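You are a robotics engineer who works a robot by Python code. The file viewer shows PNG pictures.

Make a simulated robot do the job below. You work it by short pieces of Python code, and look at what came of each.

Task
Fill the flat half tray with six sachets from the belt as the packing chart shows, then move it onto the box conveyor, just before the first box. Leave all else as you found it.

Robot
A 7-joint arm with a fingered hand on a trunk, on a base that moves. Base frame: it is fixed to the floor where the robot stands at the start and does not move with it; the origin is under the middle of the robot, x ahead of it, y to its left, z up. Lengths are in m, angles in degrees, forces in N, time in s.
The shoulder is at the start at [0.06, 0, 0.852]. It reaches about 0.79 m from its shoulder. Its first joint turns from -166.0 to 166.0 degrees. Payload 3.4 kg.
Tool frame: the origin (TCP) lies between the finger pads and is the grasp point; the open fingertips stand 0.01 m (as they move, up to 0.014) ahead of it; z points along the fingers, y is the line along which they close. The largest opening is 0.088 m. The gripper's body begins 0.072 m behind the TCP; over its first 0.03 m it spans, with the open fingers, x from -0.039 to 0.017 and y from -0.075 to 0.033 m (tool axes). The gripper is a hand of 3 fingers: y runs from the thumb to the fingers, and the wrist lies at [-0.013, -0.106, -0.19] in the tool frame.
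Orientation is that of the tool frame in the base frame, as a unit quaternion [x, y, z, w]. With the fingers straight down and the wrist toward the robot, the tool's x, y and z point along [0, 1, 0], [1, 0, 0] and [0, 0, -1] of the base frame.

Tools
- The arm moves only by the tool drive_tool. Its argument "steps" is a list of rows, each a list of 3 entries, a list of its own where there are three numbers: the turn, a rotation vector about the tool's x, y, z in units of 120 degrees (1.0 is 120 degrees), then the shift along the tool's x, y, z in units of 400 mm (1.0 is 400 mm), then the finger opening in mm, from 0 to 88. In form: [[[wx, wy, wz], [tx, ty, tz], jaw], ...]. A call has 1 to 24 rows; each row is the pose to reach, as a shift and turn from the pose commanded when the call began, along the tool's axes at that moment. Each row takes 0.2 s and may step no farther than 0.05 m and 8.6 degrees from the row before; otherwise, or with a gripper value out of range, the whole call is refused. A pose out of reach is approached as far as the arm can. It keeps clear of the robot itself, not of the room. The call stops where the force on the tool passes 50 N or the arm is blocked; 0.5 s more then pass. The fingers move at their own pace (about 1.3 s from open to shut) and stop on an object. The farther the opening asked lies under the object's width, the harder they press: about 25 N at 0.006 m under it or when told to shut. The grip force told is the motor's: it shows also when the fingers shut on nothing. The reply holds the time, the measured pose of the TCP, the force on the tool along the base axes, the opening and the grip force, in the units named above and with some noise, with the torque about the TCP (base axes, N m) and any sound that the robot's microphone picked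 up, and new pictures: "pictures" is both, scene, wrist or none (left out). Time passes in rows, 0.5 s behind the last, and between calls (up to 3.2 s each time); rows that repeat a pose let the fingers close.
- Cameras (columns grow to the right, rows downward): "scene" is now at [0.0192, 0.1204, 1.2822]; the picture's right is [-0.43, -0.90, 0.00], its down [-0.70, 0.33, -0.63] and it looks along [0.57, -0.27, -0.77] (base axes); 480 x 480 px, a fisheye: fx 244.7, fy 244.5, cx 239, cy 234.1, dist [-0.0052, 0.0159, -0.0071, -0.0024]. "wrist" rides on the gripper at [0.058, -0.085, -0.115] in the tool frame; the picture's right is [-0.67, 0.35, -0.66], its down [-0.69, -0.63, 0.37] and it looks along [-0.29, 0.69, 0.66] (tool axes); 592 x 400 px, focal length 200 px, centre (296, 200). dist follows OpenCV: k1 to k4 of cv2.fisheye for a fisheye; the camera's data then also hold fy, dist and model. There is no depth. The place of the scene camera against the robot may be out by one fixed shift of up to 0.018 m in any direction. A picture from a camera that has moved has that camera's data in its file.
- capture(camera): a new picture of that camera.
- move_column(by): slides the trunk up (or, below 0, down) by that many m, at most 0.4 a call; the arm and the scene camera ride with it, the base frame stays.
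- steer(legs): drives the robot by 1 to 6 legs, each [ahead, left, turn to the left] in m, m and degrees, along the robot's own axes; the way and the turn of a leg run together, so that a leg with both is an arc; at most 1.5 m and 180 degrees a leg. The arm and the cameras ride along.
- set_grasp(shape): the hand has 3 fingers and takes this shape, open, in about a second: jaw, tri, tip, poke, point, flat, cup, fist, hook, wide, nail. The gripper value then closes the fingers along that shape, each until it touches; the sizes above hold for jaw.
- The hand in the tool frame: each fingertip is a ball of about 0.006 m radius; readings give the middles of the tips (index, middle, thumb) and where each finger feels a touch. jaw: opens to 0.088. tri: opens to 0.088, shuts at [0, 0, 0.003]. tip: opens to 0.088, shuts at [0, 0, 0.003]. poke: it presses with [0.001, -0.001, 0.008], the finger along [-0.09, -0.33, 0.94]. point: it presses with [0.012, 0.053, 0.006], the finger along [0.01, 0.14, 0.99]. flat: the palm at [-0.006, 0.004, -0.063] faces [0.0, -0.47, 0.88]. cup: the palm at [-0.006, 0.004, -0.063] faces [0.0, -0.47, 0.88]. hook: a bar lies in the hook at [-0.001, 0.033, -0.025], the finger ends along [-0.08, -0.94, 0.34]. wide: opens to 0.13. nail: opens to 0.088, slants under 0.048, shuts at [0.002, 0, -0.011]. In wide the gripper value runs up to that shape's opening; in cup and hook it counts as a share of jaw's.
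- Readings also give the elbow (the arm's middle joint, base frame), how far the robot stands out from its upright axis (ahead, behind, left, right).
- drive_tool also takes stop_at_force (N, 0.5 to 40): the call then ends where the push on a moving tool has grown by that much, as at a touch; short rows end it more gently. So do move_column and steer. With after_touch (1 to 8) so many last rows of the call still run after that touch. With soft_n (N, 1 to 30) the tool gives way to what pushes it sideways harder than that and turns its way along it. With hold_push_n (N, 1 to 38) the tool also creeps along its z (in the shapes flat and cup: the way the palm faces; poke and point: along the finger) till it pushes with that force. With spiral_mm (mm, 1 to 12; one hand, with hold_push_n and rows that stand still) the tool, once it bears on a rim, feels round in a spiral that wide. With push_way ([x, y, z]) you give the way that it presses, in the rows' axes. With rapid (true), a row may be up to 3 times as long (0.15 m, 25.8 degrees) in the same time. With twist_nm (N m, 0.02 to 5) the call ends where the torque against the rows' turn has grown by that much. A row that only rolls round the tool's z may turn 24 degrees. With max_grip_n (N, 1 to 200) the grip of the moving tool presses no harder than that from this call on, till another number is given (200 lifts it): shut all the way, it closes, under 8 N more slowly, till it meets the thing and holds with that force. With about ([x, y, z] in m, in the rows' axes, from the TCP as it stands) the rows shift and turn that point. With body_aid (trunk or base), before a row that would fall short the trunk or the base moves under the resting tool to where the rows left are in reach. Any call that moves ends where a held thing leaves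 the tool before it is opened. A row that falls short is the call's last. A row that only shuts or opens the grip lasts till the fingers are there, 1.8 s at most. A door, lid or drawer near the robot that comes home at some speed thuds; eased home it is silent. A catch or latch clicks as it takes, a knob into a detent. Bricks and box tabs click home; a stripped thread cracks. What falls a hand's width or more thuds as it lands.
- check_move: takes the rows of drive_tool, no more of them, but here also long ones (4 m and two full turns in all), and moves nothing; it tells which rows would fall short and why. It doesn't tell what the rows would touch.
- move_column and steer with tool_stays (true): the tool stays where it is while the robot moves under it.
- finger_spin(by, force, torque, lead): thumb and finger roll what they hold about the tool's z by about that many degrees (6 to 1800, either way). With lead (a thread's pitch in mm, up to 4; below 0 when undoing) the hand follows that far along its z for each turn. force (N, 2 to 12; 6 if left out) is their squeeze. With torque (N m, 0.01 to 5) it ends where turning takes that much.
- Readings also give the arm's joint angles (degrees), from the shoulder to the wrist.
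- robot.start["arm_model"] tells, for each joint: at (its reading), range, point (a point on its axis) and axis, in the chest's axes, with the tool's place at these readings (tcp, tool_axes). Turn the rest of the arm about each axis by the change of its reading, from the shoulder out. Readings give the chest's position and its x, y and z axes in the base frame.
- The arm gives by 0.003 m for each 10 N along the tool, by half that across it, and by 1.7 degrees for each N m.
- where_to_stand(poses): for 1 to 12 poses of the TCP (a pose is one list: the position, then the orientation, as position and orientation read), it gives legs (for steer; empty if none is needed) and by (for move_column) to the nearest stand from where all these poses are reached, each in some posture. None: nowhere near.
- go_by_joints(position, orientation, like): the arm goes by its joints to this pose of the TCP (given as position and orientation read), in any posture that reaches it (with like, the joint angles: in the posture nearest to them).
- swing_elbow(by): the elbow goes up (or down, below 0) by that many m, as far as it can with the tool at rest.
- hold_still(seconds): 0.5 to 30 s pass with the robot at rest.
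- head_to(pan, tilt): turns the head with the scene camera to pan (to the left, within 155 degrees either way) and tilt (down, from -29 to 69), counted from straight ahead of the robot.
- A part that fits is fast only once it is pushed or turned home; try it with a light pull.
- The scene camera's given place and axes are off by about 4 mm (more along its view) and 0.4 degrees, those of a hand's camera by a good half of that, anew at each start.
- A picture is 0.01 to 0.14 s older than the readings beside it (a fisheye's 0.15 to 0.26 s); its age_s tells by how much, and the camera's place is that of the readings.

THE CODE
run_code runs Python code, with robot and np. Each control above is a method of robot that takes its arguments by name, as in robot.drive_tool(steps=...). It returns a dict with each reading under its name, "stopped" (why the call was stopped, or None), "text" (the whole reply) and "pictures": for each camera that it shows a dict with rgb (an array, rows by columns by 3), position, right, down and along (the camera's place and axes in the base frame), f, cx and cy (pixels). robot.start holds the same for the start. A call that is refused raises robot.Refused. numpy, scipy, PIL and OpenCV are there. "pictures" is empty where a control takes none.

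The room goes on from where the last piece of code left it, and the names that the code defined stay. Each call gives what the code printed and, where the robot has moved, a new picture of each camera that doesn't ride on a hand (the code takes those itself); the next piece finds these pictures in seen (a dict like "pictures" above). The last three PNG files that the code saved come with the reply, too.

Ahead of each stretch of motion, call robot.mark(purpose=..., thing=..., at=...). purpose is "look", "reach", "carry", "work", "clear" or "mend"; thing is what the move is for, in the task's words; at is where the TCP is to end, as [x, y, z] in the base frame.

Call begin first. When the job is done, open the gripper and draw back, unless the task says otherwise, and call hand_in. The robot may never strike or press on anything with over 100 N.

Request:
begin()

```text
The code runs in /workdir/runs/start0.
time_s: 0.0
position: [0.3777, -0.2138, 0.9747]
orientation: [0.707, 0.708, 0.0, 0.0]
ft_force: [0.7, 0.7, 0.2]
ft_torque: [0.02, 0.02, 0.02]
gripper_width: 0.0875
grasp_force: 0.0
shape: jaw
fingertips: [[0.0053, 0.0486, 0.0016], [-0.0096, 0.0497, 0.0034], [-0.0003, -0.0506, 0.0006]]
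joint angles: [41.9, -7.2, -4.4, 94.4, 27.5, 67.9, -51.2]
elbow: [0.0611, -0.0044, 1.1146]
trunk travel left (down, up): [-0.325, 0.265]
robot x, y, heading: [0.0019, -0.0021, -0.0]
stands out: [0.441, 0.245, 0.239, 0.275]
chest position: [-0.0003, 0.0002, 0.8521]
chest axes: [[1.0, 0.0, 0.0006], [0.0, 1.0, -0.0003], [-0.0006, 0.0003, 1.0]]
head pan, tilt: [-25.3, 50.7]
at 0 s; pictures: scene
```

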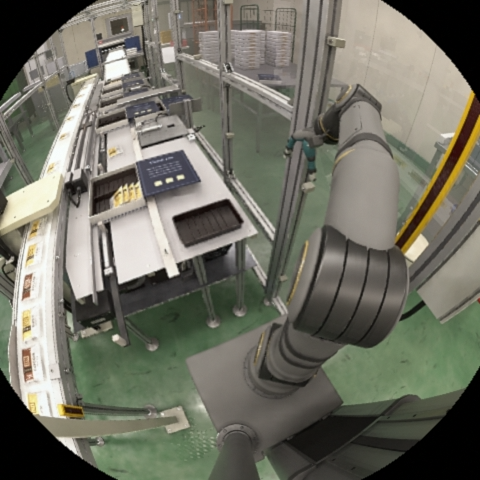

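```python
import cv2, json
from PIL import Image
s=robot.start
for k,v in s.items():
    if k!='pictures': print(k, v)
for c,p in s['pictures'].items():
    print(c,{k:v for k,v in p.items() if k!='rgb'})
im=s['pictures']['scene']['rgb']
Image.fromarray(im).resize((1440,1440),Image.LANCZOS).save('a.png')
r=robot.capture(camera='wrist')
p=r['pictures']['wrist']
print({k:v for k,v in p.items() if k!='rgb'})
Image.fromarray(p['rgb']).resize((1184,800),Image.LANCZOS).save('b.png')
```

```text
stopped None
text time_s: 0.0
position: [0.3777, -0.2138, 0.9747]
orientation: [0.707, 0.708, 0.0, 0.0]
ft_force: [0.7, 0.7, 0.2]
ft_torque: [0.02, 0.02, 0.02]
gripper_width: 0.0875
grasp_force: 0.0
shape: jaw
fingertips: [[0.0053, 0.0486, 0.0016], [-0.0096, 0.0497, 0.0034], [-0.0003, -0.0506, 0.0006]]
joint angles: [41.9, -7.2, -4.4, 94.4, 27.5, 67.9, -51.2]
elbow: [0.0611, -0.0044, 1.1146]
trunk travel left (down, up): [-0.325, 0.265]
robot x, y, heading: [0.0019, -0.0021, -0.0]
stands out: [0.441, 0.245, 0.239, 0.275]
chest position: [-0.0003, 0.0002, 0.8521]
chest axes: [[1.0, 0.0, 0.0006], [0.0, 1.0, -0.0003], [-0.0006, 0.0003, 1.0]]
head pan, tilt: [-25.3, 50.7]
time_s 0.0
position [0.3777, -0.2138, 0.9747]
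orientation [0.707, 0.708, 0.0, 0.0]
ft_force [0.7, 0.7, 0.2]
ft_torque [0.02, 0.02, 0.02]
gripper_width 0.0875
grasp_force 0.0
shape jaw
fingertips [[0.0053, 0.0486, 0.0016], [-0.0096, 0.0497, 0.0034], [-0.0003, -0.0506, 0.0006]]
joint angles [41.9, -7.2, -4.4, 94.4, 27.5, 67.9, -51.2]
elbow [0.0611, -0.0044, 1.1146]
trunk travel left (down, up) [-0.325, 0.265]
robot x, y, heading [0.0019, -0.0021, -0.0]
stands out [0.441, 0.245, 0.239, 0.275]
chest position [-0.0003, 0.0002, 0.8521]
chest axes [[1.0, 0.0, 0.0006], [0.0, 1.0, -0.0003], [-0.0006, 0.0003, 1.0]]
head pan, tilt [-25.3, 50.7]
arm_model {'at': [41.89, -7.2, -4.43, 94.43, 27.46, 67.86, -51.24], 'range': [[-164.0, 164.0], [-84.0, 118.0], [-147.0, 147.0], [2.0, 147.0], [-164.0, 164.0], [-115.0, 115.0], [-172.0, 172.0]], 'point': [[0.0604, -0.0002, -0.1532], [0.0605, -0.0002, 0.0003], [0.0533, 0.0063, 0.0778], [0.0598, -0.0031, 0.2629], [0.1271, -0.0739, 0.3019], [0.2728, -0.2265, 0.3119], [0.3149, -0.2265, 0.256]], 'axis': [[-0.0006, 0.0003, -1.0], [0.6677, 0.7445, -0.0002], [-0.0928, 0.0835, 0.9922], [0.7228, 0.691, 0.0094], [0.69, -0.7223, 0.0475], [0.623, 0.626, 0.469], [0.6013, 0.0002, -0.799]], 'slides': [False, False, False, False, False, False, False], 'tcp': [0.3786, -0.2138, 0.122], 'tool_axes': [[0.0, 1.0, 0.0002], [1.0, 0.0, -0.0006], [-0.0006, 0.0002, -1.0]]}
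scene {'position': array([0.0192, 0.1204, 1.2822]), 'right': array([-0.4281, -0.9037,  0.    ]), 'down': array([-0.6986,  0.3309, -0.6344]), 'along': array([ 0.5734, -0.2716, -0.773 ]), 'f': 244.7, 'cx': 239.0, 'cy': 234.1, 'fy': 244.5, 'dist': array([-0.0052,  0.0159, -0.0071, -0.0024]), 'model': 'fisheye', 'age_s': 0.197}
wrist {'position': array([ 0.2919, -0.1554,  1.0886]), 'right': array([ 0.3478, -0.6698,  0.656 ]), 'down': array([-0.6286, -0.6858, -0.3669]), 'along': array([ 0.6957, -0.2847, -0.6595]), 'f': 200.5, 'cx': 296.0, 'cy': 200.0, 'age_s': 0.036}
{'position': array([ 0.2919, -0.1554,  1.0886]), 'right': array([ 0.3478, -0.6698,  0.656 ]), 'down': array([-0.6286, -0.6858, -0.3669]), 'along': array([ 0.6957, -0.2847, -0.6595]), 'f': 200.5, 'cx': 296.0, 'cy': 200.0, 'age_s': 0.036}
at 0 s; pictures: a.png, b.png
```

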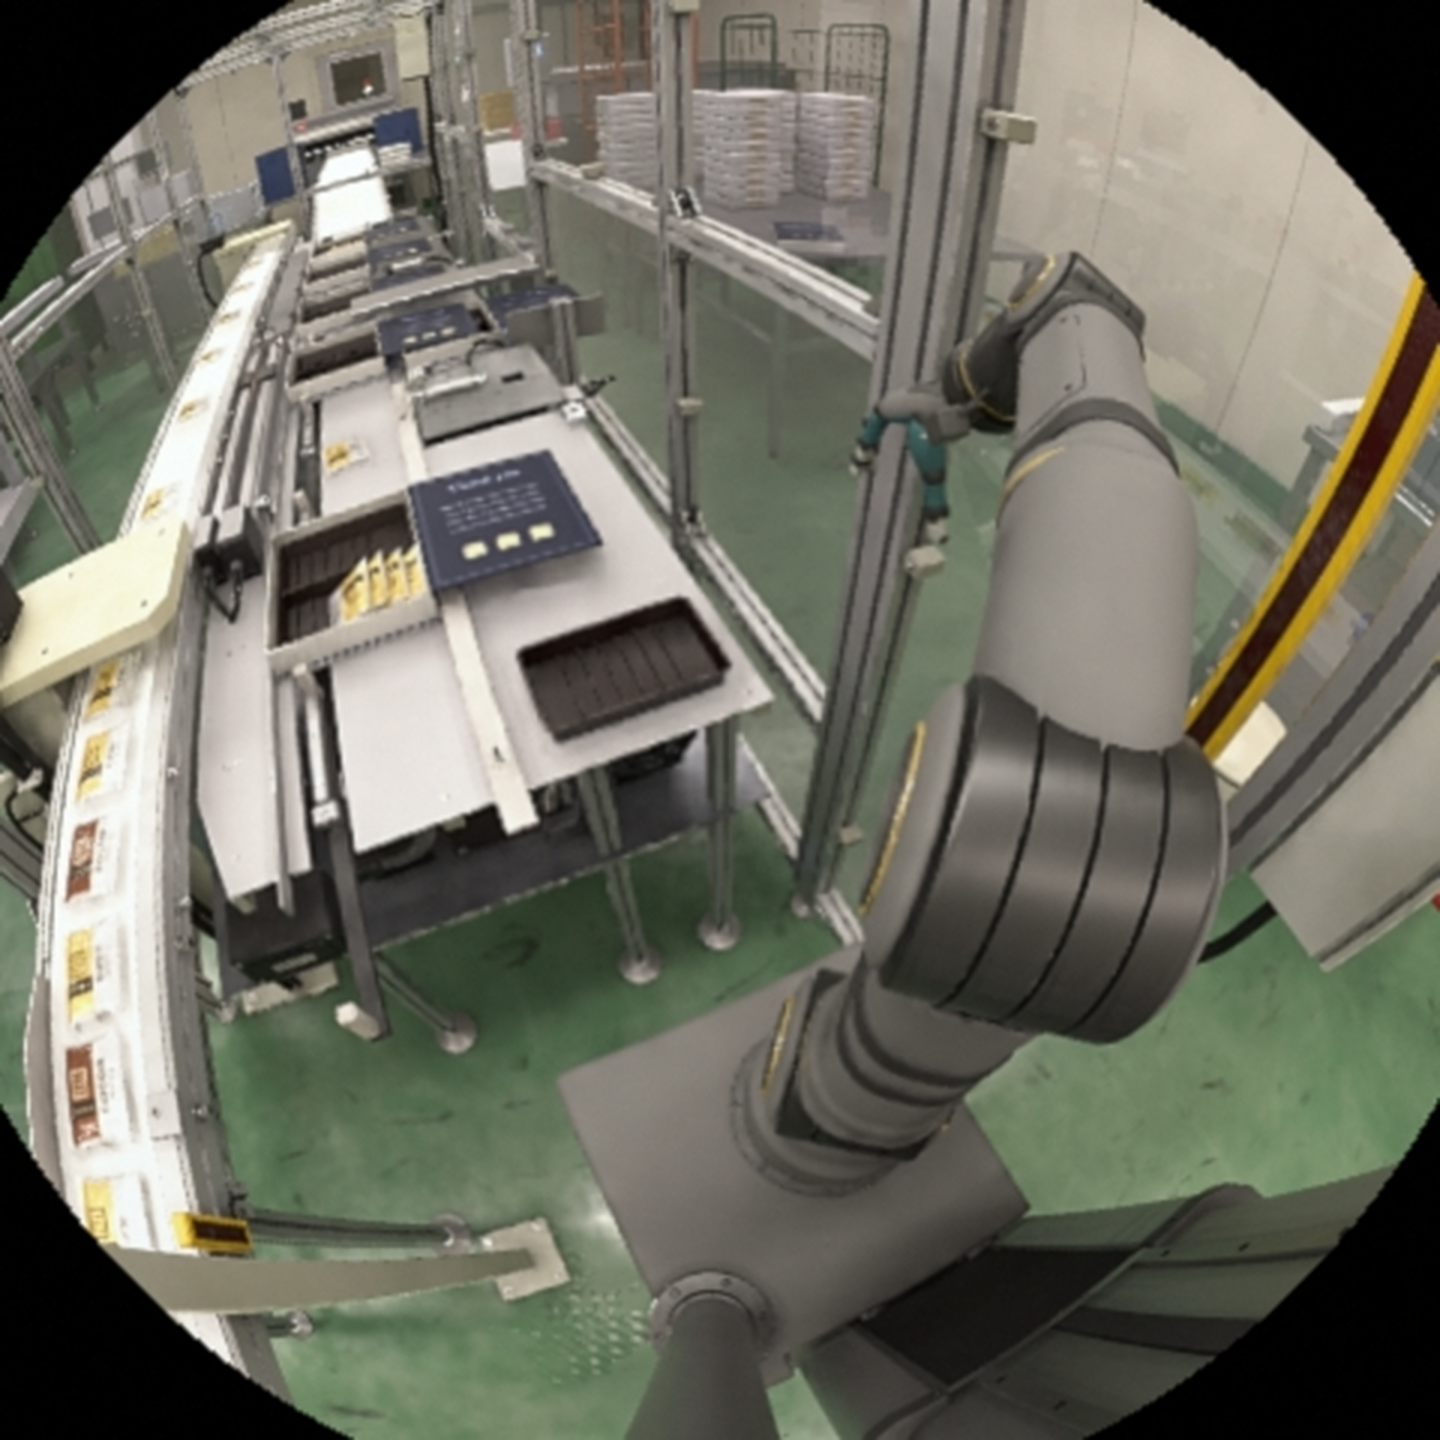

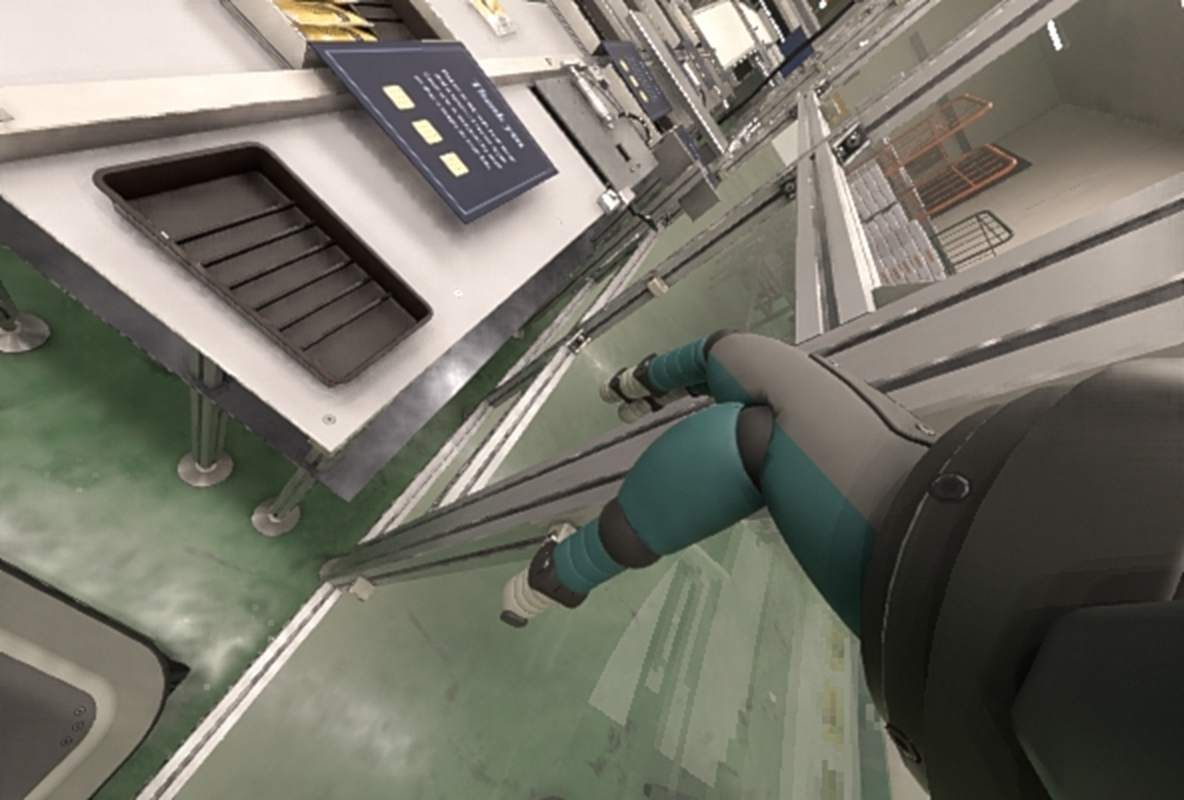

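```python
def save(p,name,scale=3,crop=None):
    im=p['rgb'] if isinstance(p,dict) else p
    if crop is not None:
        x0,y0,x1,y1=crop; im=im[y0:y1,x0:x1]
    Image.fromarray(im).resize((int(im.shape[1]*scale),int(im.shape[0]*scale)),Image.LANCZOS).save(name)
P0=s['pictures']['scene']; W0=p
robot.mark(purpose='look',thing='belt and packing chart',at=[0.3777,-0.2138,0.9747])
r=robot.head_to(pan=45,tilt=40)
print(r['text'])
P1=r['pictures']['scene']
print({k:v for k,v in P1.items() if k!='rgb'})
save(P1,'a.png')
```

```text
time_s: 1.8
position: [0.378, -0.2139, 0.9746]
orientation: [0.707, 0.708, 0.001, 0.001]
ft_force: [0.5, 0.5, 0.1]
ft_torque: [-0.01, -0.02, 0.01]
gripper_width: 0.0875
grasp_force: 0.1
shape: jaw
fingertips: [[0.0053, 0.0486, 0.0016], [-0.0096, 0.0497, 0.0034], [-0.0003, -0.0506, 0.0006]]
joint angles: [41.9, -7.2, -4.4, 94.4, 27.5, 67.8, -51.3]
elbow: [0.0611, -0.0044, 1.1146]
trunk travel left (down, up): [-0.325, 0.265]
robot x, y, heading: [0.0019, -0.0021, -0.0]
stands out: [0.442, 0.245, 0.28, 0.276]
chest position: [-0.0003, 0.0002, 0.8521]
chest axes: [[1.0, 0.0, 0.0006], [0.0, 1.0, -0.0003], [-0.0006, 0.0003, 1.0]]
head pan, tilt: [45.1, 40.1]
{'position': array([0.0096, 0.229 , 1.2995]), 'right': array([ 7.079e-01, -7.063e-01,  6.000e-04]), 'down': array([-0.4543, -0.4561, -0.7652]), 'along': array([ 0.5408,  0.5414, -0.6438]), 'f': 244.7, 'cx': 239.0, 'cy': 234.1, 'fy': 244.5, 'dist': array([-0.0052,  0.0159, -0.0071, -0.0024]), 'model': 'fisheye', 'age_s': 0.175}
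at 2 s; pictures: scene, a.png
```

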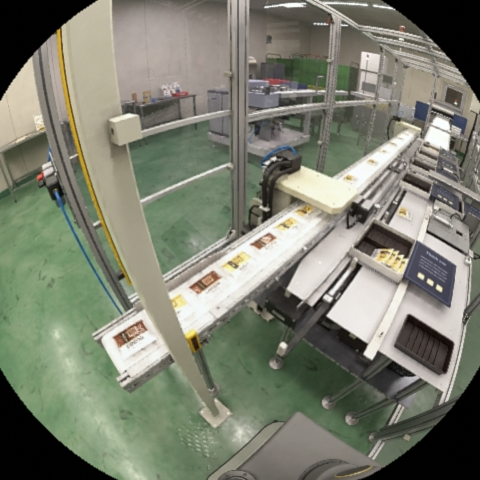

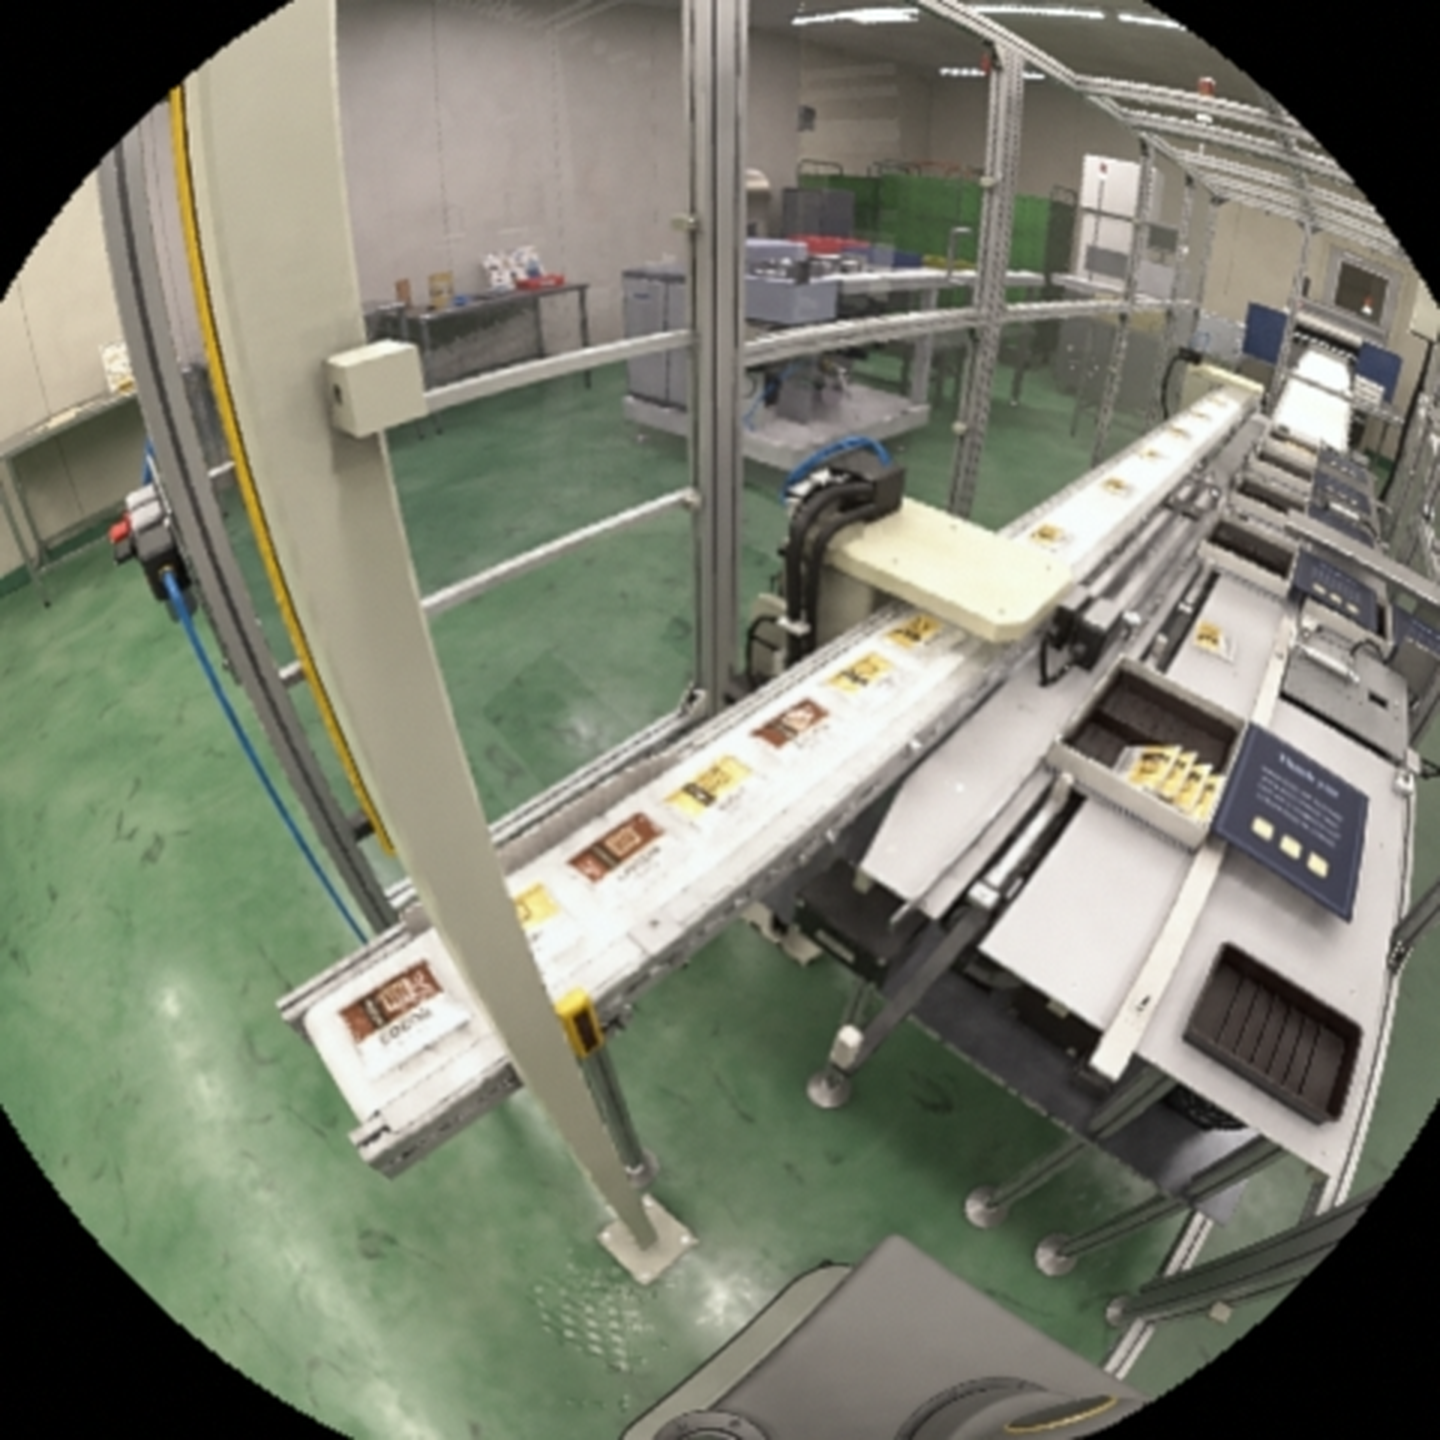

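```python
robot.mark(purpose='look',thing='packing chart',at=[0.3777,-0.2138,0.9747])
r=robot.head_to(pan=-60,tilt=15)
P2=r['pictures']['scene']
print({k:v for k,v in P2.items() if k!='rgb'})
save(P2,'a.png')
```

```text
{'position': array([-0.0047,  0.0615,  1.3466]), 'right': array([-8.649e-01, -5.019e-01, -4.000e-04]), 'down': array([-0.1295,  0.2239, -0.966 ]), 'along': array([ 0.4849, -0.8354, -0.2586]), 'f': 244.7, 'cx': 239.0, 'cy': 234.1, 'fy': 244.5, 'dist': array([-0.0052,  0.0159, -0.0071, -0.0024]), 'model': 'fisheye', 'age_s': 0.186}
at 4 s; pictures: scene, a.png
```

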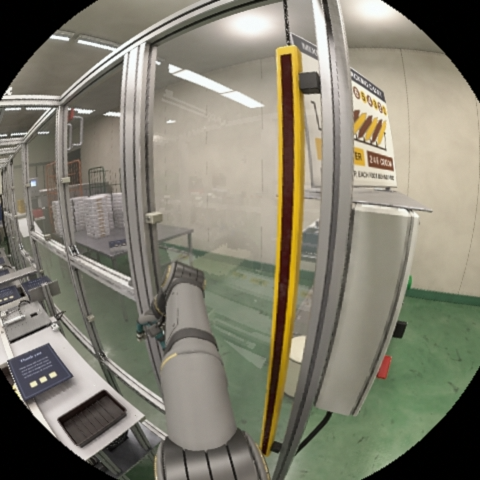

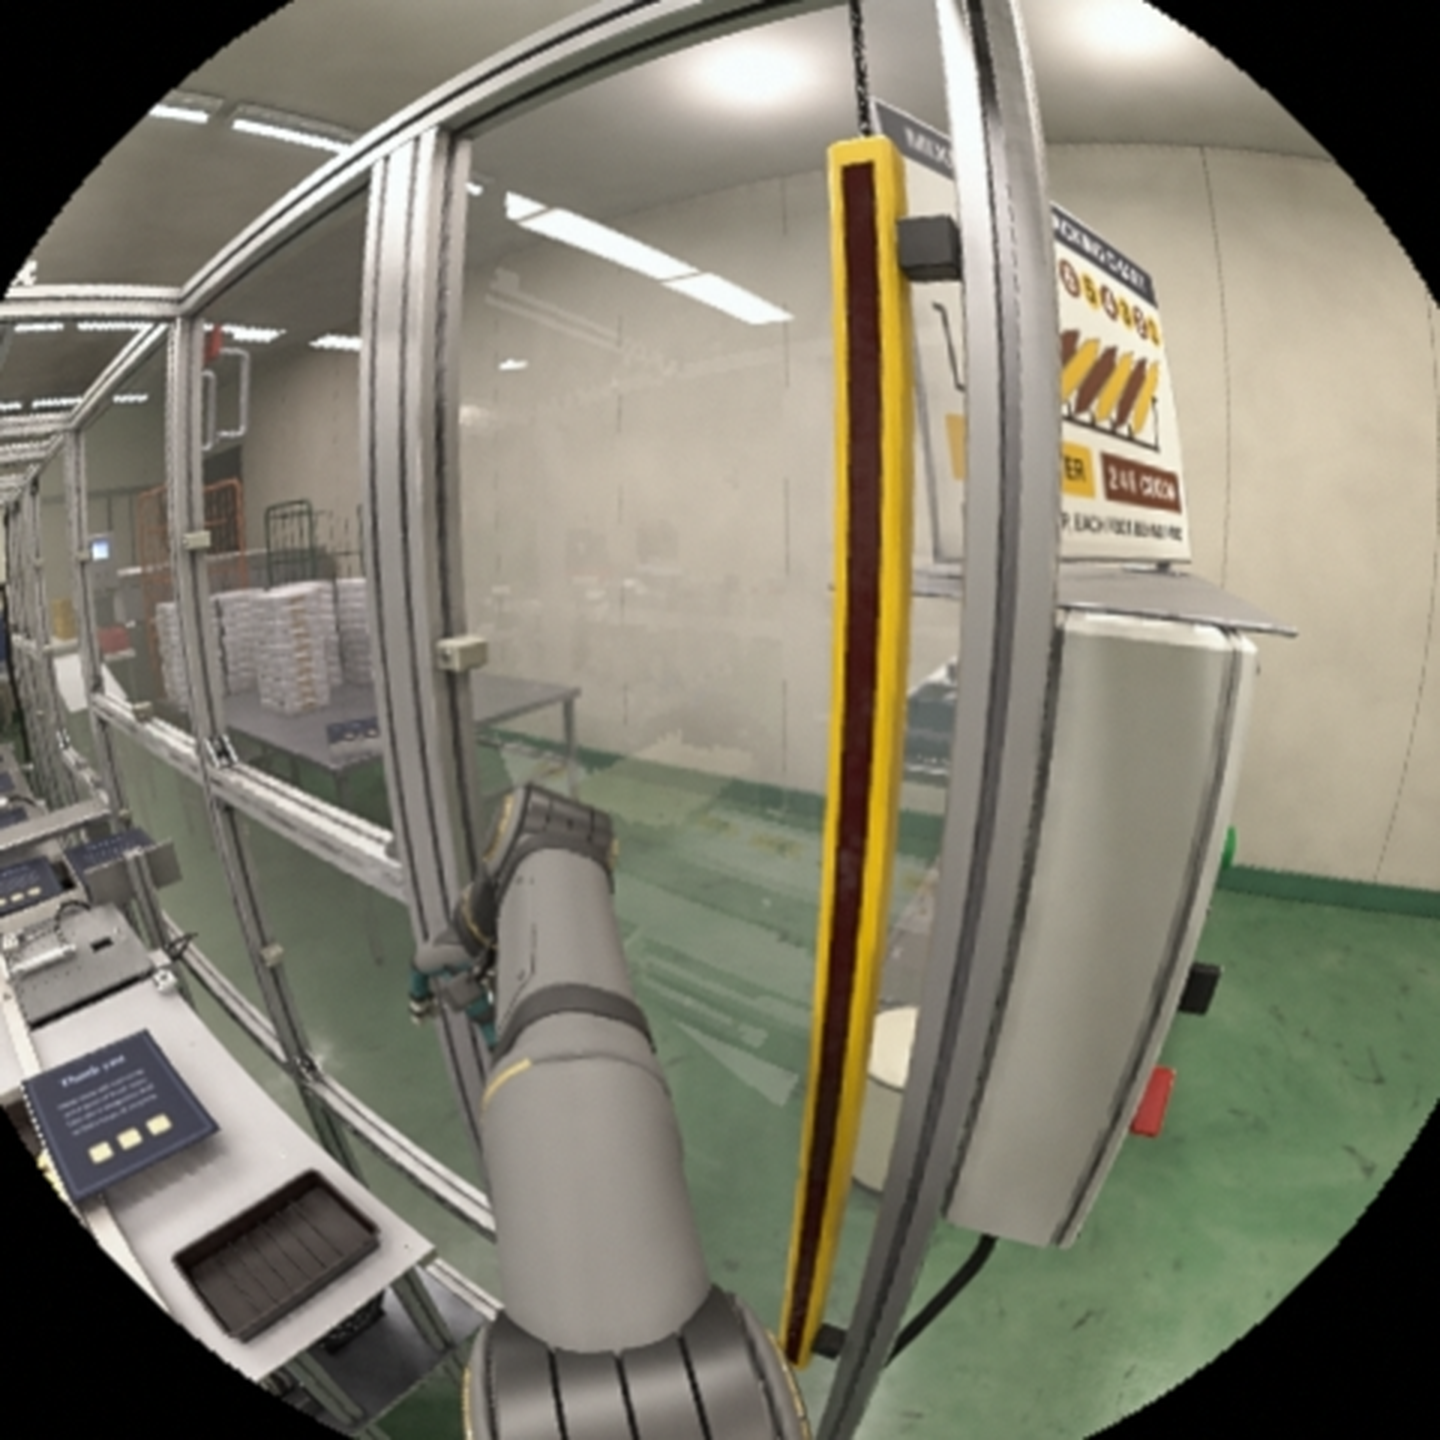

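```python
robot.mark(purpose='look',thing='packing chart',at=[0.3777,-0.2138,0.9747])
r=robot.head_to(pan=-110,tilt=-10)
P3=r['pictures']['scene']
print({k:v for k,v in P3.items() if k!='rgb'})
save(P3,'a.png')
```

```text
{'position': array([-0.0964,  0.0614,  1.3943]), 'right': array([-9.393e-01,  3.432e-01, -7.000e-04]), 'down': array([-0.0588, -0.1628, -0.9849]), 'along': array([-0.3381, -0.925 ,  0.1731]), 'f': 244.7, 'cx': 239.0, 'cy': 234.1, 'fy': 244.5, 'dist': array([-0.0052,  0.0159, -0.0071, -0.0024]), 'model': 'fisheye', 'age_s': 0.192}
at 6 s; pictures: scene, a.png
```

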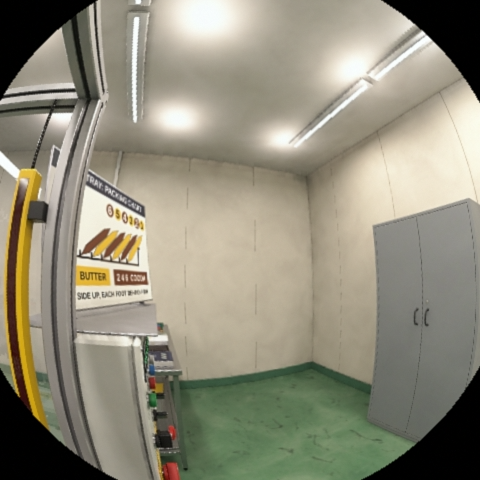

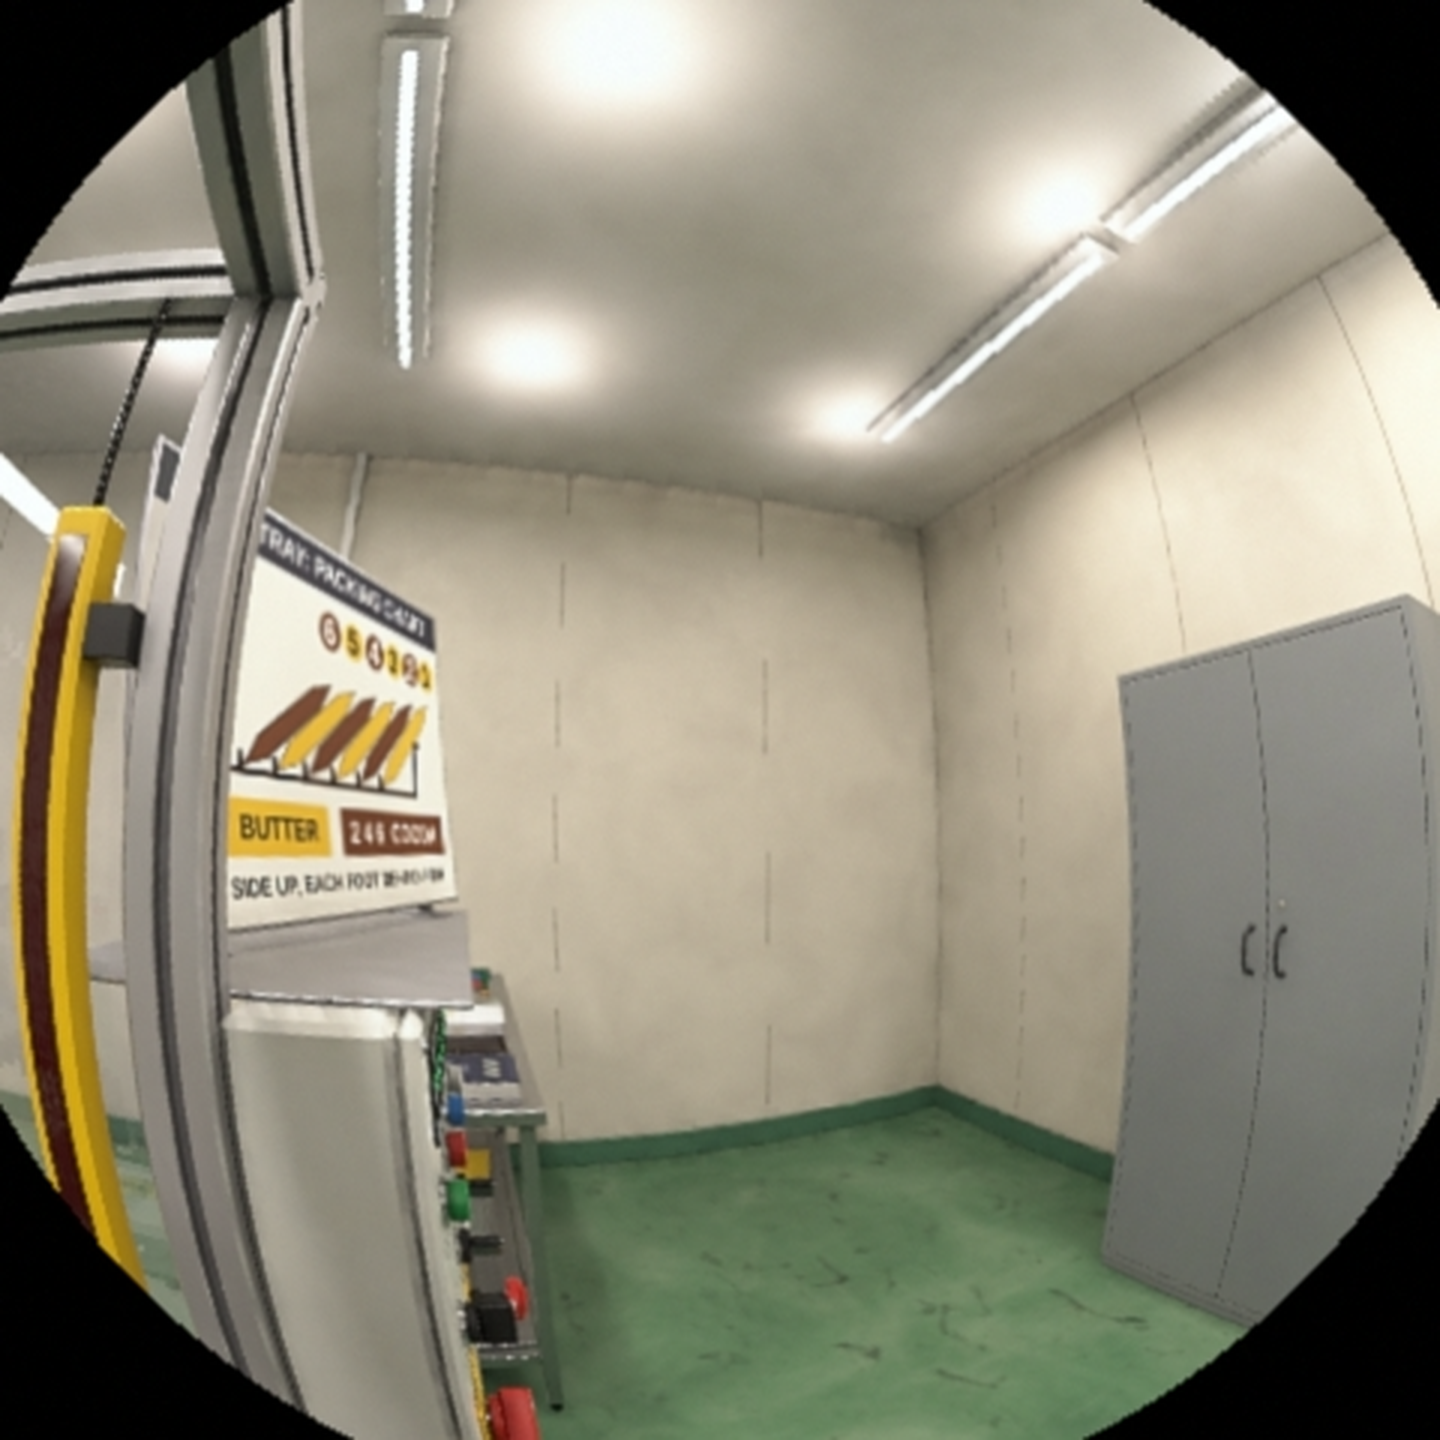

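```python
def ray(p,u,v):
    u=np.asarray(u,float); v=np.asarray(v,float)
    if p.get('model')=='fisheye':
        x=(u-p['cx'])/p['f']; y=(v-p['cy'])/p['fy']
        rd=np.hypot(x,y); th=rd.copy(); k=p['dist']
        for _ in range(12):
            th=rd/(1+k[0]*th**2+k[1]*th**4+k[2]*th**6+k[3]*th**8)
        sc=np.where(rd>1e-9,np.sin(th)/np.maximum(rd,1e-9),1)
        d=np.stack([x*sc,y*sc,np.cos(th)],-1)
    else:
        d=np.stack([(u-p['cx'])/p['f'],(v-p['cy'])/p['f'],np.ones_like(u)],-1)
        d=d/np.linalg.norm(d,axis=-1,keepdims=True)
    R=np.stack([p['right'],p['down'],p['along']],0)
    return d@R
def proj(p,X):
    X=np.asarray(X,float)
    R=np.stack([p['right'],p['down'],p['along']],0)
    c=(X-p['position'])@R.T
    if p.get('model')=='fisheye':
        r=np.hypot(c[...,0],c[...,1]); th=np.arctan2(r,c[...,2]); k=p['dist']
        td=th*(1+k[0]*th**2+k[1]*th**4+k[2]*th**6+k[3]*th**8)
        sc=td/np.maximum(r,1e-9)
        return np.stack([p['cx']+p['f']*c[...,0]*sc,p['cy']+p['fy']*c[...,1]*sc],-1)
    z=np.where(c[...,2]>1e-6,c[...,2],1e-6)
    return np.stack([p['cx']+p['f']*c[...,0]/z,p['cy']+p['f']*c[...,1]/z],-1)
def onz(p,u,v,z):
    d=ray(p,u,v); t=(z-p['position'][2])/d[...,2]
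    return p['position']+d*t[...,None]
def tri(obs):
    A=np.zeros((3,3)); b=np.zeros(3)
    for p,u,v in obs:
        d=ray(p,u,v); M=np.eye(3)-np.outer(d,d); A+=M; b+=M@p['position']
    X=np.linalg.solve(A,b)
    return X,[np.round(proj(p,X)-[u,v],1) for p,u,v in obs]
def avg(cam,n=8):
    ps=[robot.capture(camera=cam)['pictures'][cam] for _ in range(n)]
    q=dict(ps[-1]); q['rgb']=np.clip(np.mean([a['rgb'].astype(float) for a in ps],0)+.5,0,255).astype(np.uint8)
    for k in ['position','right','down','along']: q[k]=np.mean([a[k] for a in ps],0)
    return q
def plane(p,O,ex,ey,w,h,res):
    xs=np.arange(0,w,res); ys=np.arange(0,h,res)
    X=np.asarray(O)+xs[None,:,None]*np.asarray(ex)+ys[:,None,None]*np.asarray(ey)
    uv=proj(p,X).astype(np.float32)
    return cv2.remap(p['rgb'],uv[...,0],uv[...,1],cv2.INTER_CUBIC)
P3=avg('scene',8)
def px(x,y,s=3): return ((x+.5)/s-.5,(y+.5)/s-.5)
TR,e=tri([(P2,*px(1150,277)),(P3,*px(434,616))]);print(TR,e)
BR,e=tri([(P2,*px(1191,560)),(P3,*px(458,897))]);print(BR,e)
TL,e=tri([(P2,*px(873,95)),(P3,*px(160,435))]);print(TL,e)
ex=(TR-TL); w=np.linalg.norm(ex); ex/=w
ey=BR-TR; h=np.linalg.norm(ey); ey/=h
print(w,h,ex@ey)
a=plane(P3,TL-0.02*ex-0.02*ey,ex,ey,w+0.04,h+0.04,0.0004)
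b=plane(P2,TL-0.02*ex-0.02*ey,ex,ey,w+0.04,h+0.04,0.0004)
Image.fromarray(np.vstack([a,b])).save('a.png')
```

```text
[-0.05401698 -0.74616892  1.62382104] [array([ 0.2, -0.1]), array([-0.2,  0.1])]
[-0.09323317 -0.69481     1.32379699] [array([0.6, 0.7]), array([-0.7, -0.6])]
[ 0.12313053 -0.34756494  1.61854818] [array([0.1, 0.2]), array([-0. , -0.2])]
0.4362272091155816 0.3069040214148662 -0.11283849810964935
at 6 s; pictures: a.png
```

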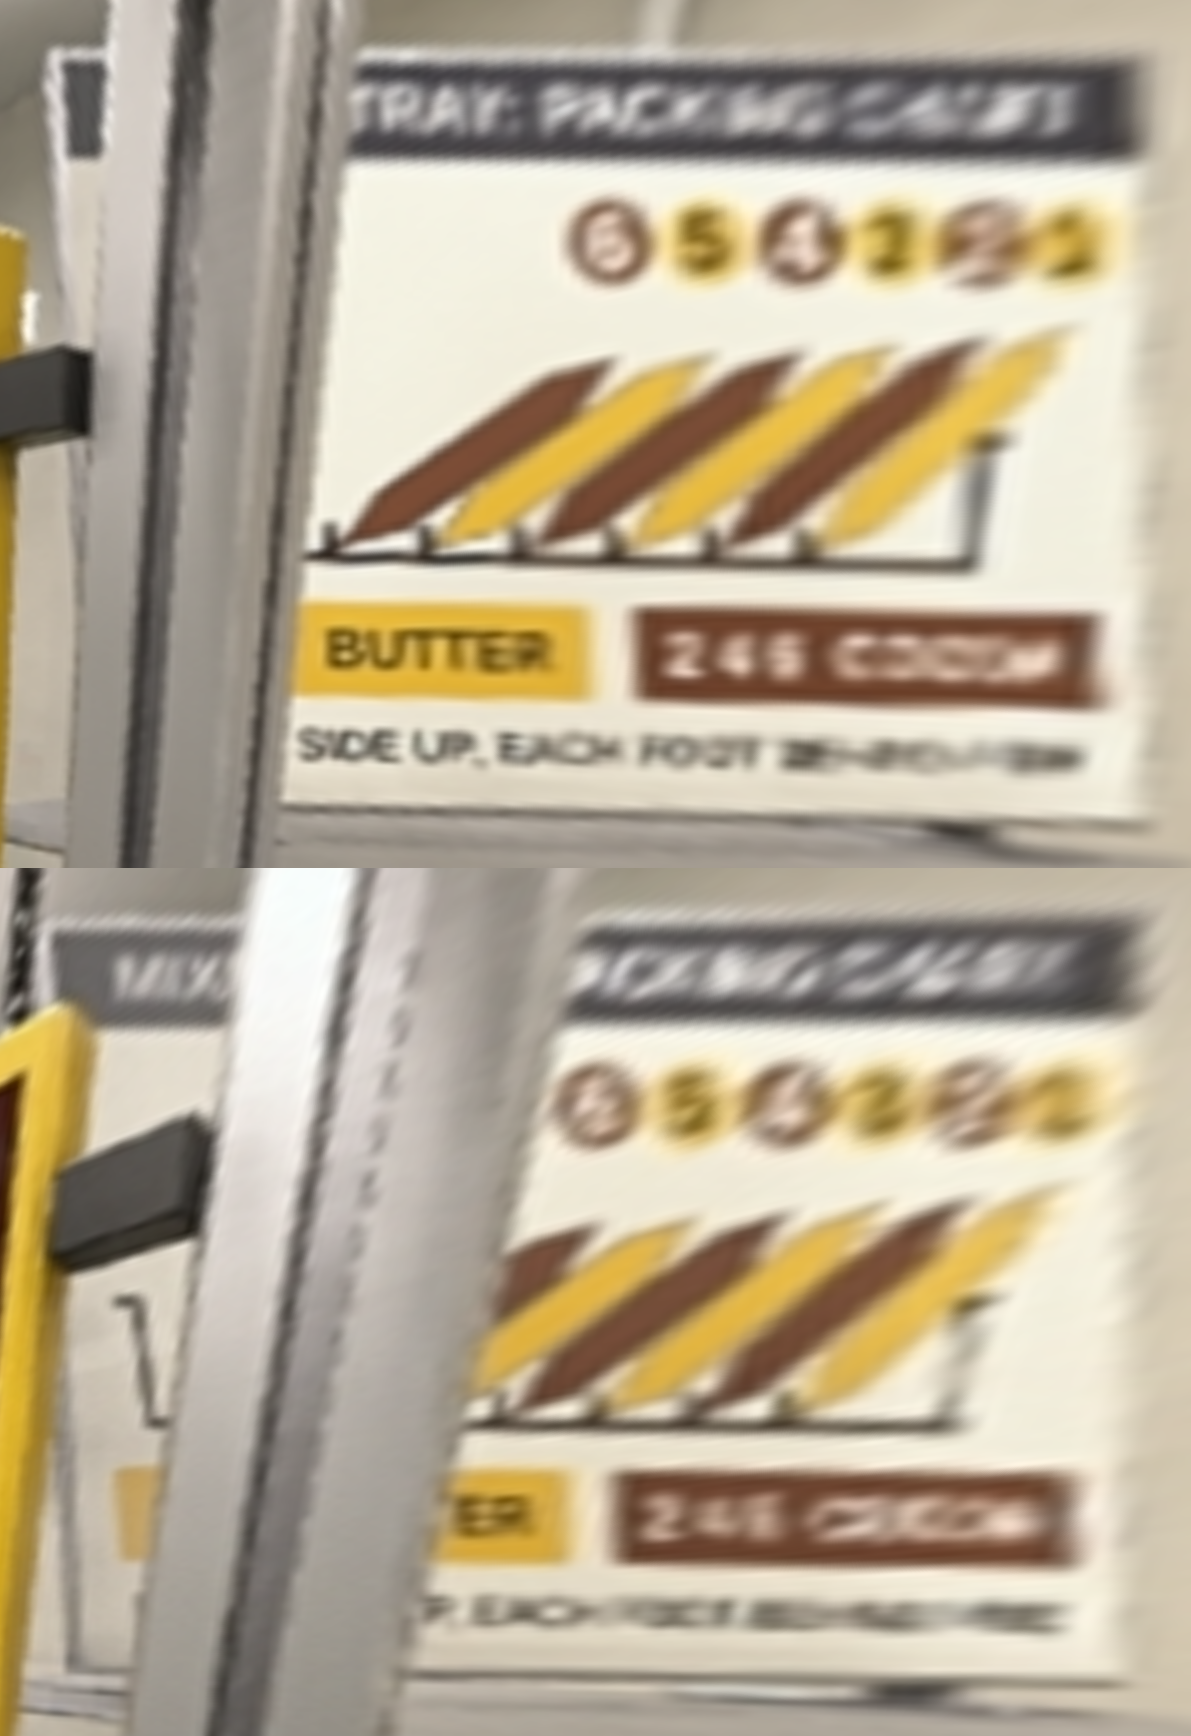

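```python
robot.mark(purpose='look',thing='sachets on the belt and the tray',at=[0.3777,-0.2138,0.9747])
r=robot.head_to(pan=20,tilt=50)
P4=avg('scene',8)
print({k:v for k,v in P4.items() if k!='rgb'})
save(P4,'a.png')
```

```text
{'position': array([0.0232, 0.1889, 1.2833]), 'right': array([ 3.411e-01, -9.400e-01,  5.000e-04]), 'down': array([-0.7191, -0.2613, -0.6439]), 'along': array([ 0.6054,  0.2193, -0.7651]), 'f': 244.7, 'cx': 239.0, 'cy': 234.1, 'fy': 244.5, 'dist': array([-0.0052,  0.0159, -0.0071, -0.0024]), 'model': 'fisheye', 'age_s': 0.192}
at 8 s; pictures: scene, a.png
```

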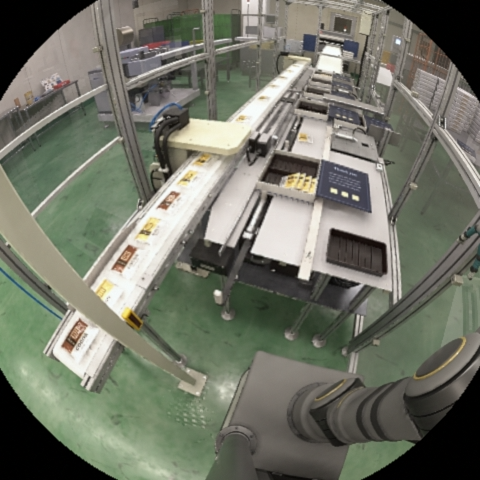

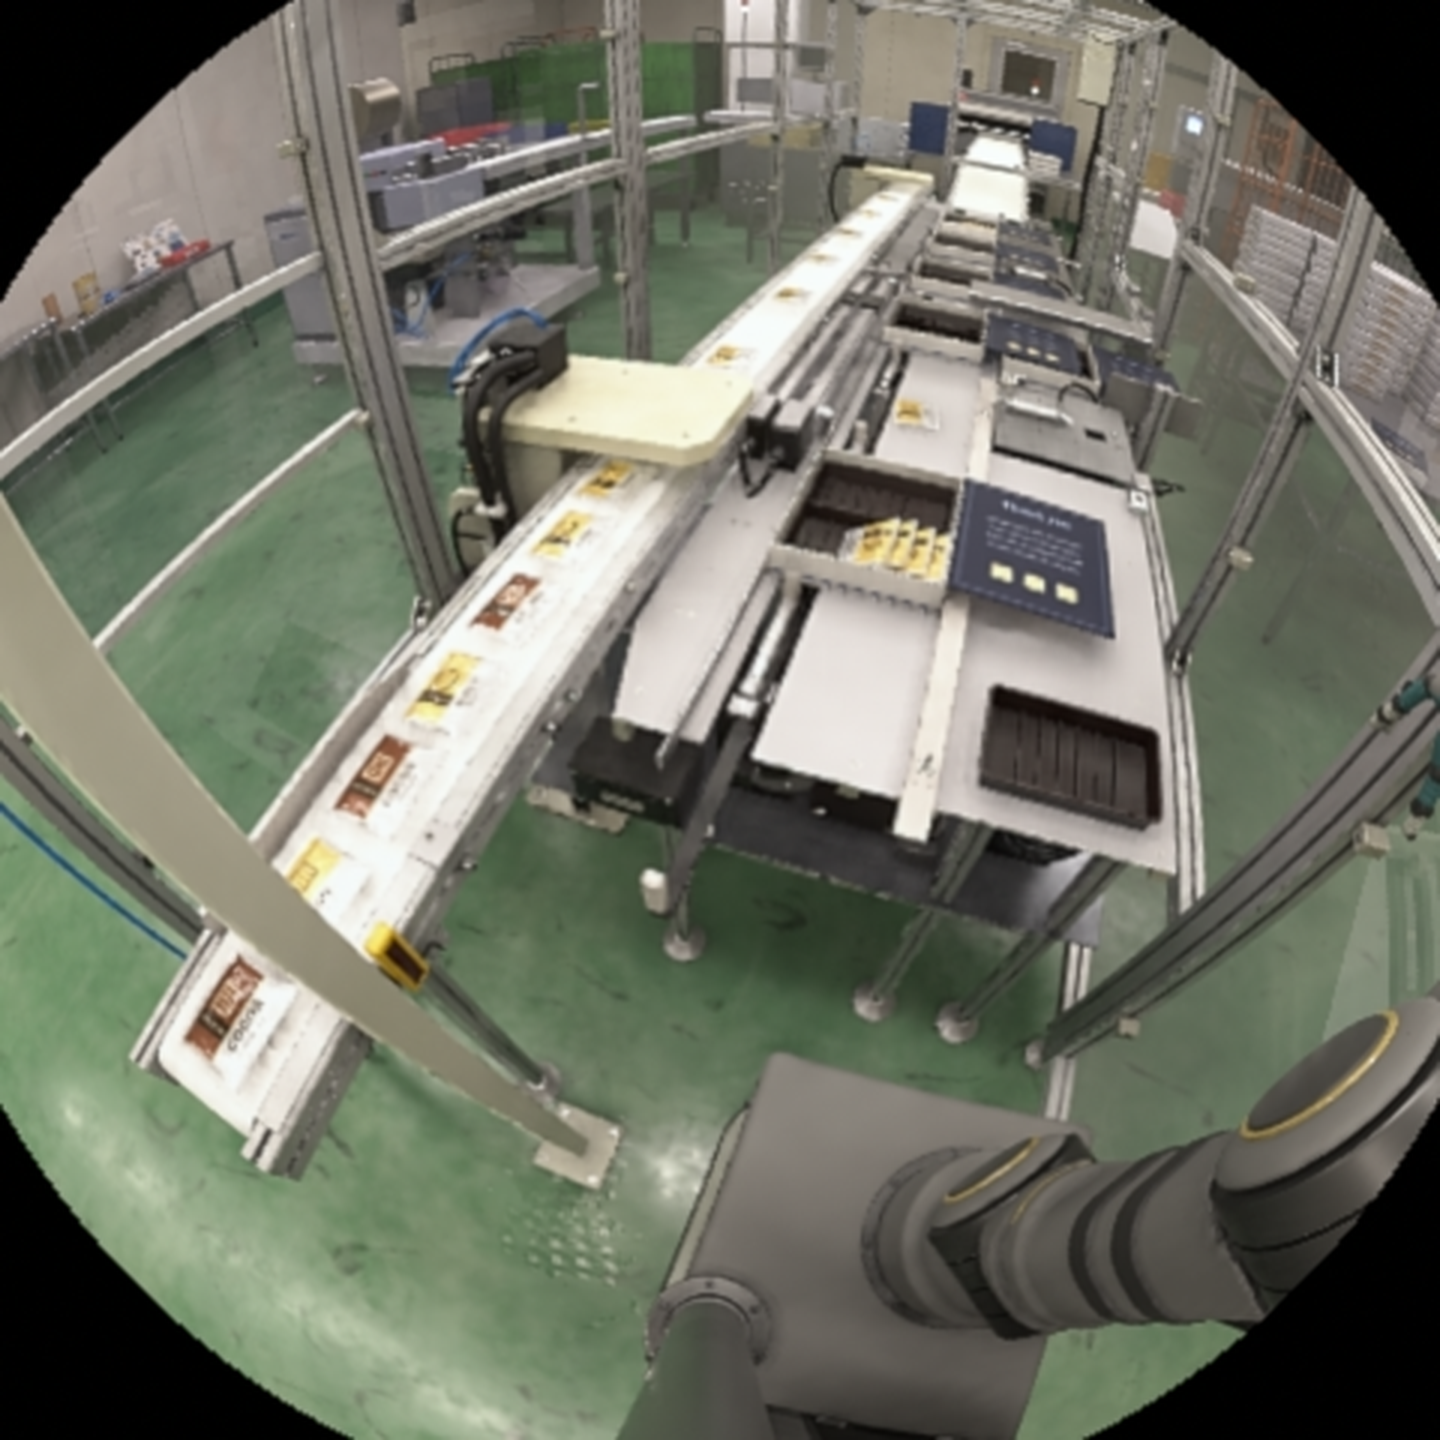

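```python
np.set_printoptions(precision=4,suppress=True,linewidth=160)
W0=avg('wrist',6)
print('table corner',tri([(W0,*px(333,455,2)),(P0,*px(775,698)),(P4,*px(1175,872)),(P2,*px(437,1250))]))
print('screw',tri([(W0,*px(329,419,2)),(P0,*px(750,691)),(P2,*px(407,1247))]))
print('tray NL',tri([(W0,*px(93,177,2)),(P0,*px(557,742)),(P4,*px(980,785))]))
print('tray FL',tri([(W0,*px(258,142,2)),(P0,*px(517,650)),(P4,*px(992,684))]))
print('tray FR',tri([(W0,*px(433,312,2)),(P0,*px(688,597)),(P4,*px(1160,728))]))
print('tray NR',tri([(W0,*px(333,387,2)),(P0,*px(732,665)),(P4,*px(1162,822))]))
print('lid NR',tri([(W0,*px(466,222,2)),(P0,*px(603,543)),(P4,*px(1115,637))]))
print('lid FR',tri([(W0,*px(557,173,2)),(P0,*px(552,450)),(P4,*px(1108,518))]))
print('lid NL',tri([(W0,*px(312,44,2)),(P0,*px(434,592)),(P4,*px(950,590))]))
print('lid FL',tri([(W0,*px(461,42,2)),(P0,*px(408,487)),(P4,*px(966,480))]))
print('cocoa2',tri([(P0,*px(86,1095)),(P1,*px(616,847)),(P4,*px(373,777))]))
print('cocoa3',tri([(P0,*px(83,860)),(P1,*px(791,722)),(P4,*px(505,601))]))
print('cocoa1',tri([(P1,*px(391,1001)),(P4,*px(224,1008))]))
print('post foot',onz(P4,*px(582,1150),0.01),onz(P1,*px(648,1243),0.01))
print('post foot corners',[onz(P4,*px(*q),0.01) for q in [(535,1157),(598,1187),(622,1128),(570,1103)]])
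print('sensor',tri([(P0,*px(178,1215)),(P1,*px(578,993)),(P4,*px(383,923))]))
save(P4,'a.png',8,(30,200,190,400))
save(P1,'b.png',7,(85,190,330,400))
```

```text
table corner (array([ 0.4193, -0.1342,  0.7135]), [array([-1.8, -1. ]), array([0.4, 0.8]), array([-1.4,  1. ]), array([-0.2, -2.9])])
screw (array([ 0.44  , -0.1129,  0.7124]), [array([-0.8,  0.2]), array([-0.6,  0.9]), array([ 0.1, -1.4])])
tray NL (array([0.4442, 0.0863, 0.7478]), [array([-5.3,  7.2]), array([-0.9, -1.8]), array([-0.2, -2.2])])
tray FL (array([0.5663, 0.089 , 0.7529]), [array([-1.9,  2.2]), array([ 0. , -0.7]), array([-0.1, -1. ])])
tray FR (array([ 0.5672, -0.1029,  0.7517]), [array([-1.1,  1.3]), array([-0.1, -1.7]), array([-0.6,  0.5])])
tray NR (array([ 0.4475, -0.1006,  0.7536]), [array([ 0.1, -1.2]), array([0.9, 0.1]), array([-0.4, -0.1])])
lid NR (array([ 0.6855, -0.0489,  0.7612]), [array([-2. ,  1.8]), array([ 0.4, -1.4]), array([-0.5, -0.8])])
lid FR (array([ 0.9259, -0.0522,  0.7659]), [array([-1.7,  1.1]), array([ 0., -2.]), array([-0.3,  0.4])])
lid NL (array([0.6787, 0.1532, 0.7729]), [array([-3.8,  3.7]), array([ 0.5, -1.1]), array([-0.1, -2.3])])
lid FL (array([0.9295, 0.1549, 0.7709]), [array([-3.4,  2.8]), array([ 0.3, -1.4]), array([ 0.3, -1.6])])
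cocoa2 (array([0.224 , 0.5679, 0.8094]), [array([-0.2,  0. ]), array([-0.3,  0.1]), array([ 0.5, -0. ])])
cocoa3 (array([0.4562, 0.5723, 0.8047]), [array([-0.,  0.]), array([-0.3,  0. ]), array([ 0.4, -0.1])])
cocoa1 (array([-0.0045,  0.5486,  0.8356]), [array([0. , 0.2]), array([-0.1, -0.2])])
post foot [0.0477 0.4359 0.01  ] [0.0528 0.4315 0.01  ]
post foot corners [array([0.0027, 0.5034, 0.01  ]), array([-0.0013,  0.3866,  0.01  ]), array([0.1102, 0.3892, 0.01  ]), array([0.116 , 0.4876, 0.01  ])]
sensor (array([0.1085, 0.463 , 0.8414]), [array([0. , 0.4]), array([ 0.6, -0.8]), array([-0. ,  0.7])])
at 8 s; pictures: a.png, b.png
```

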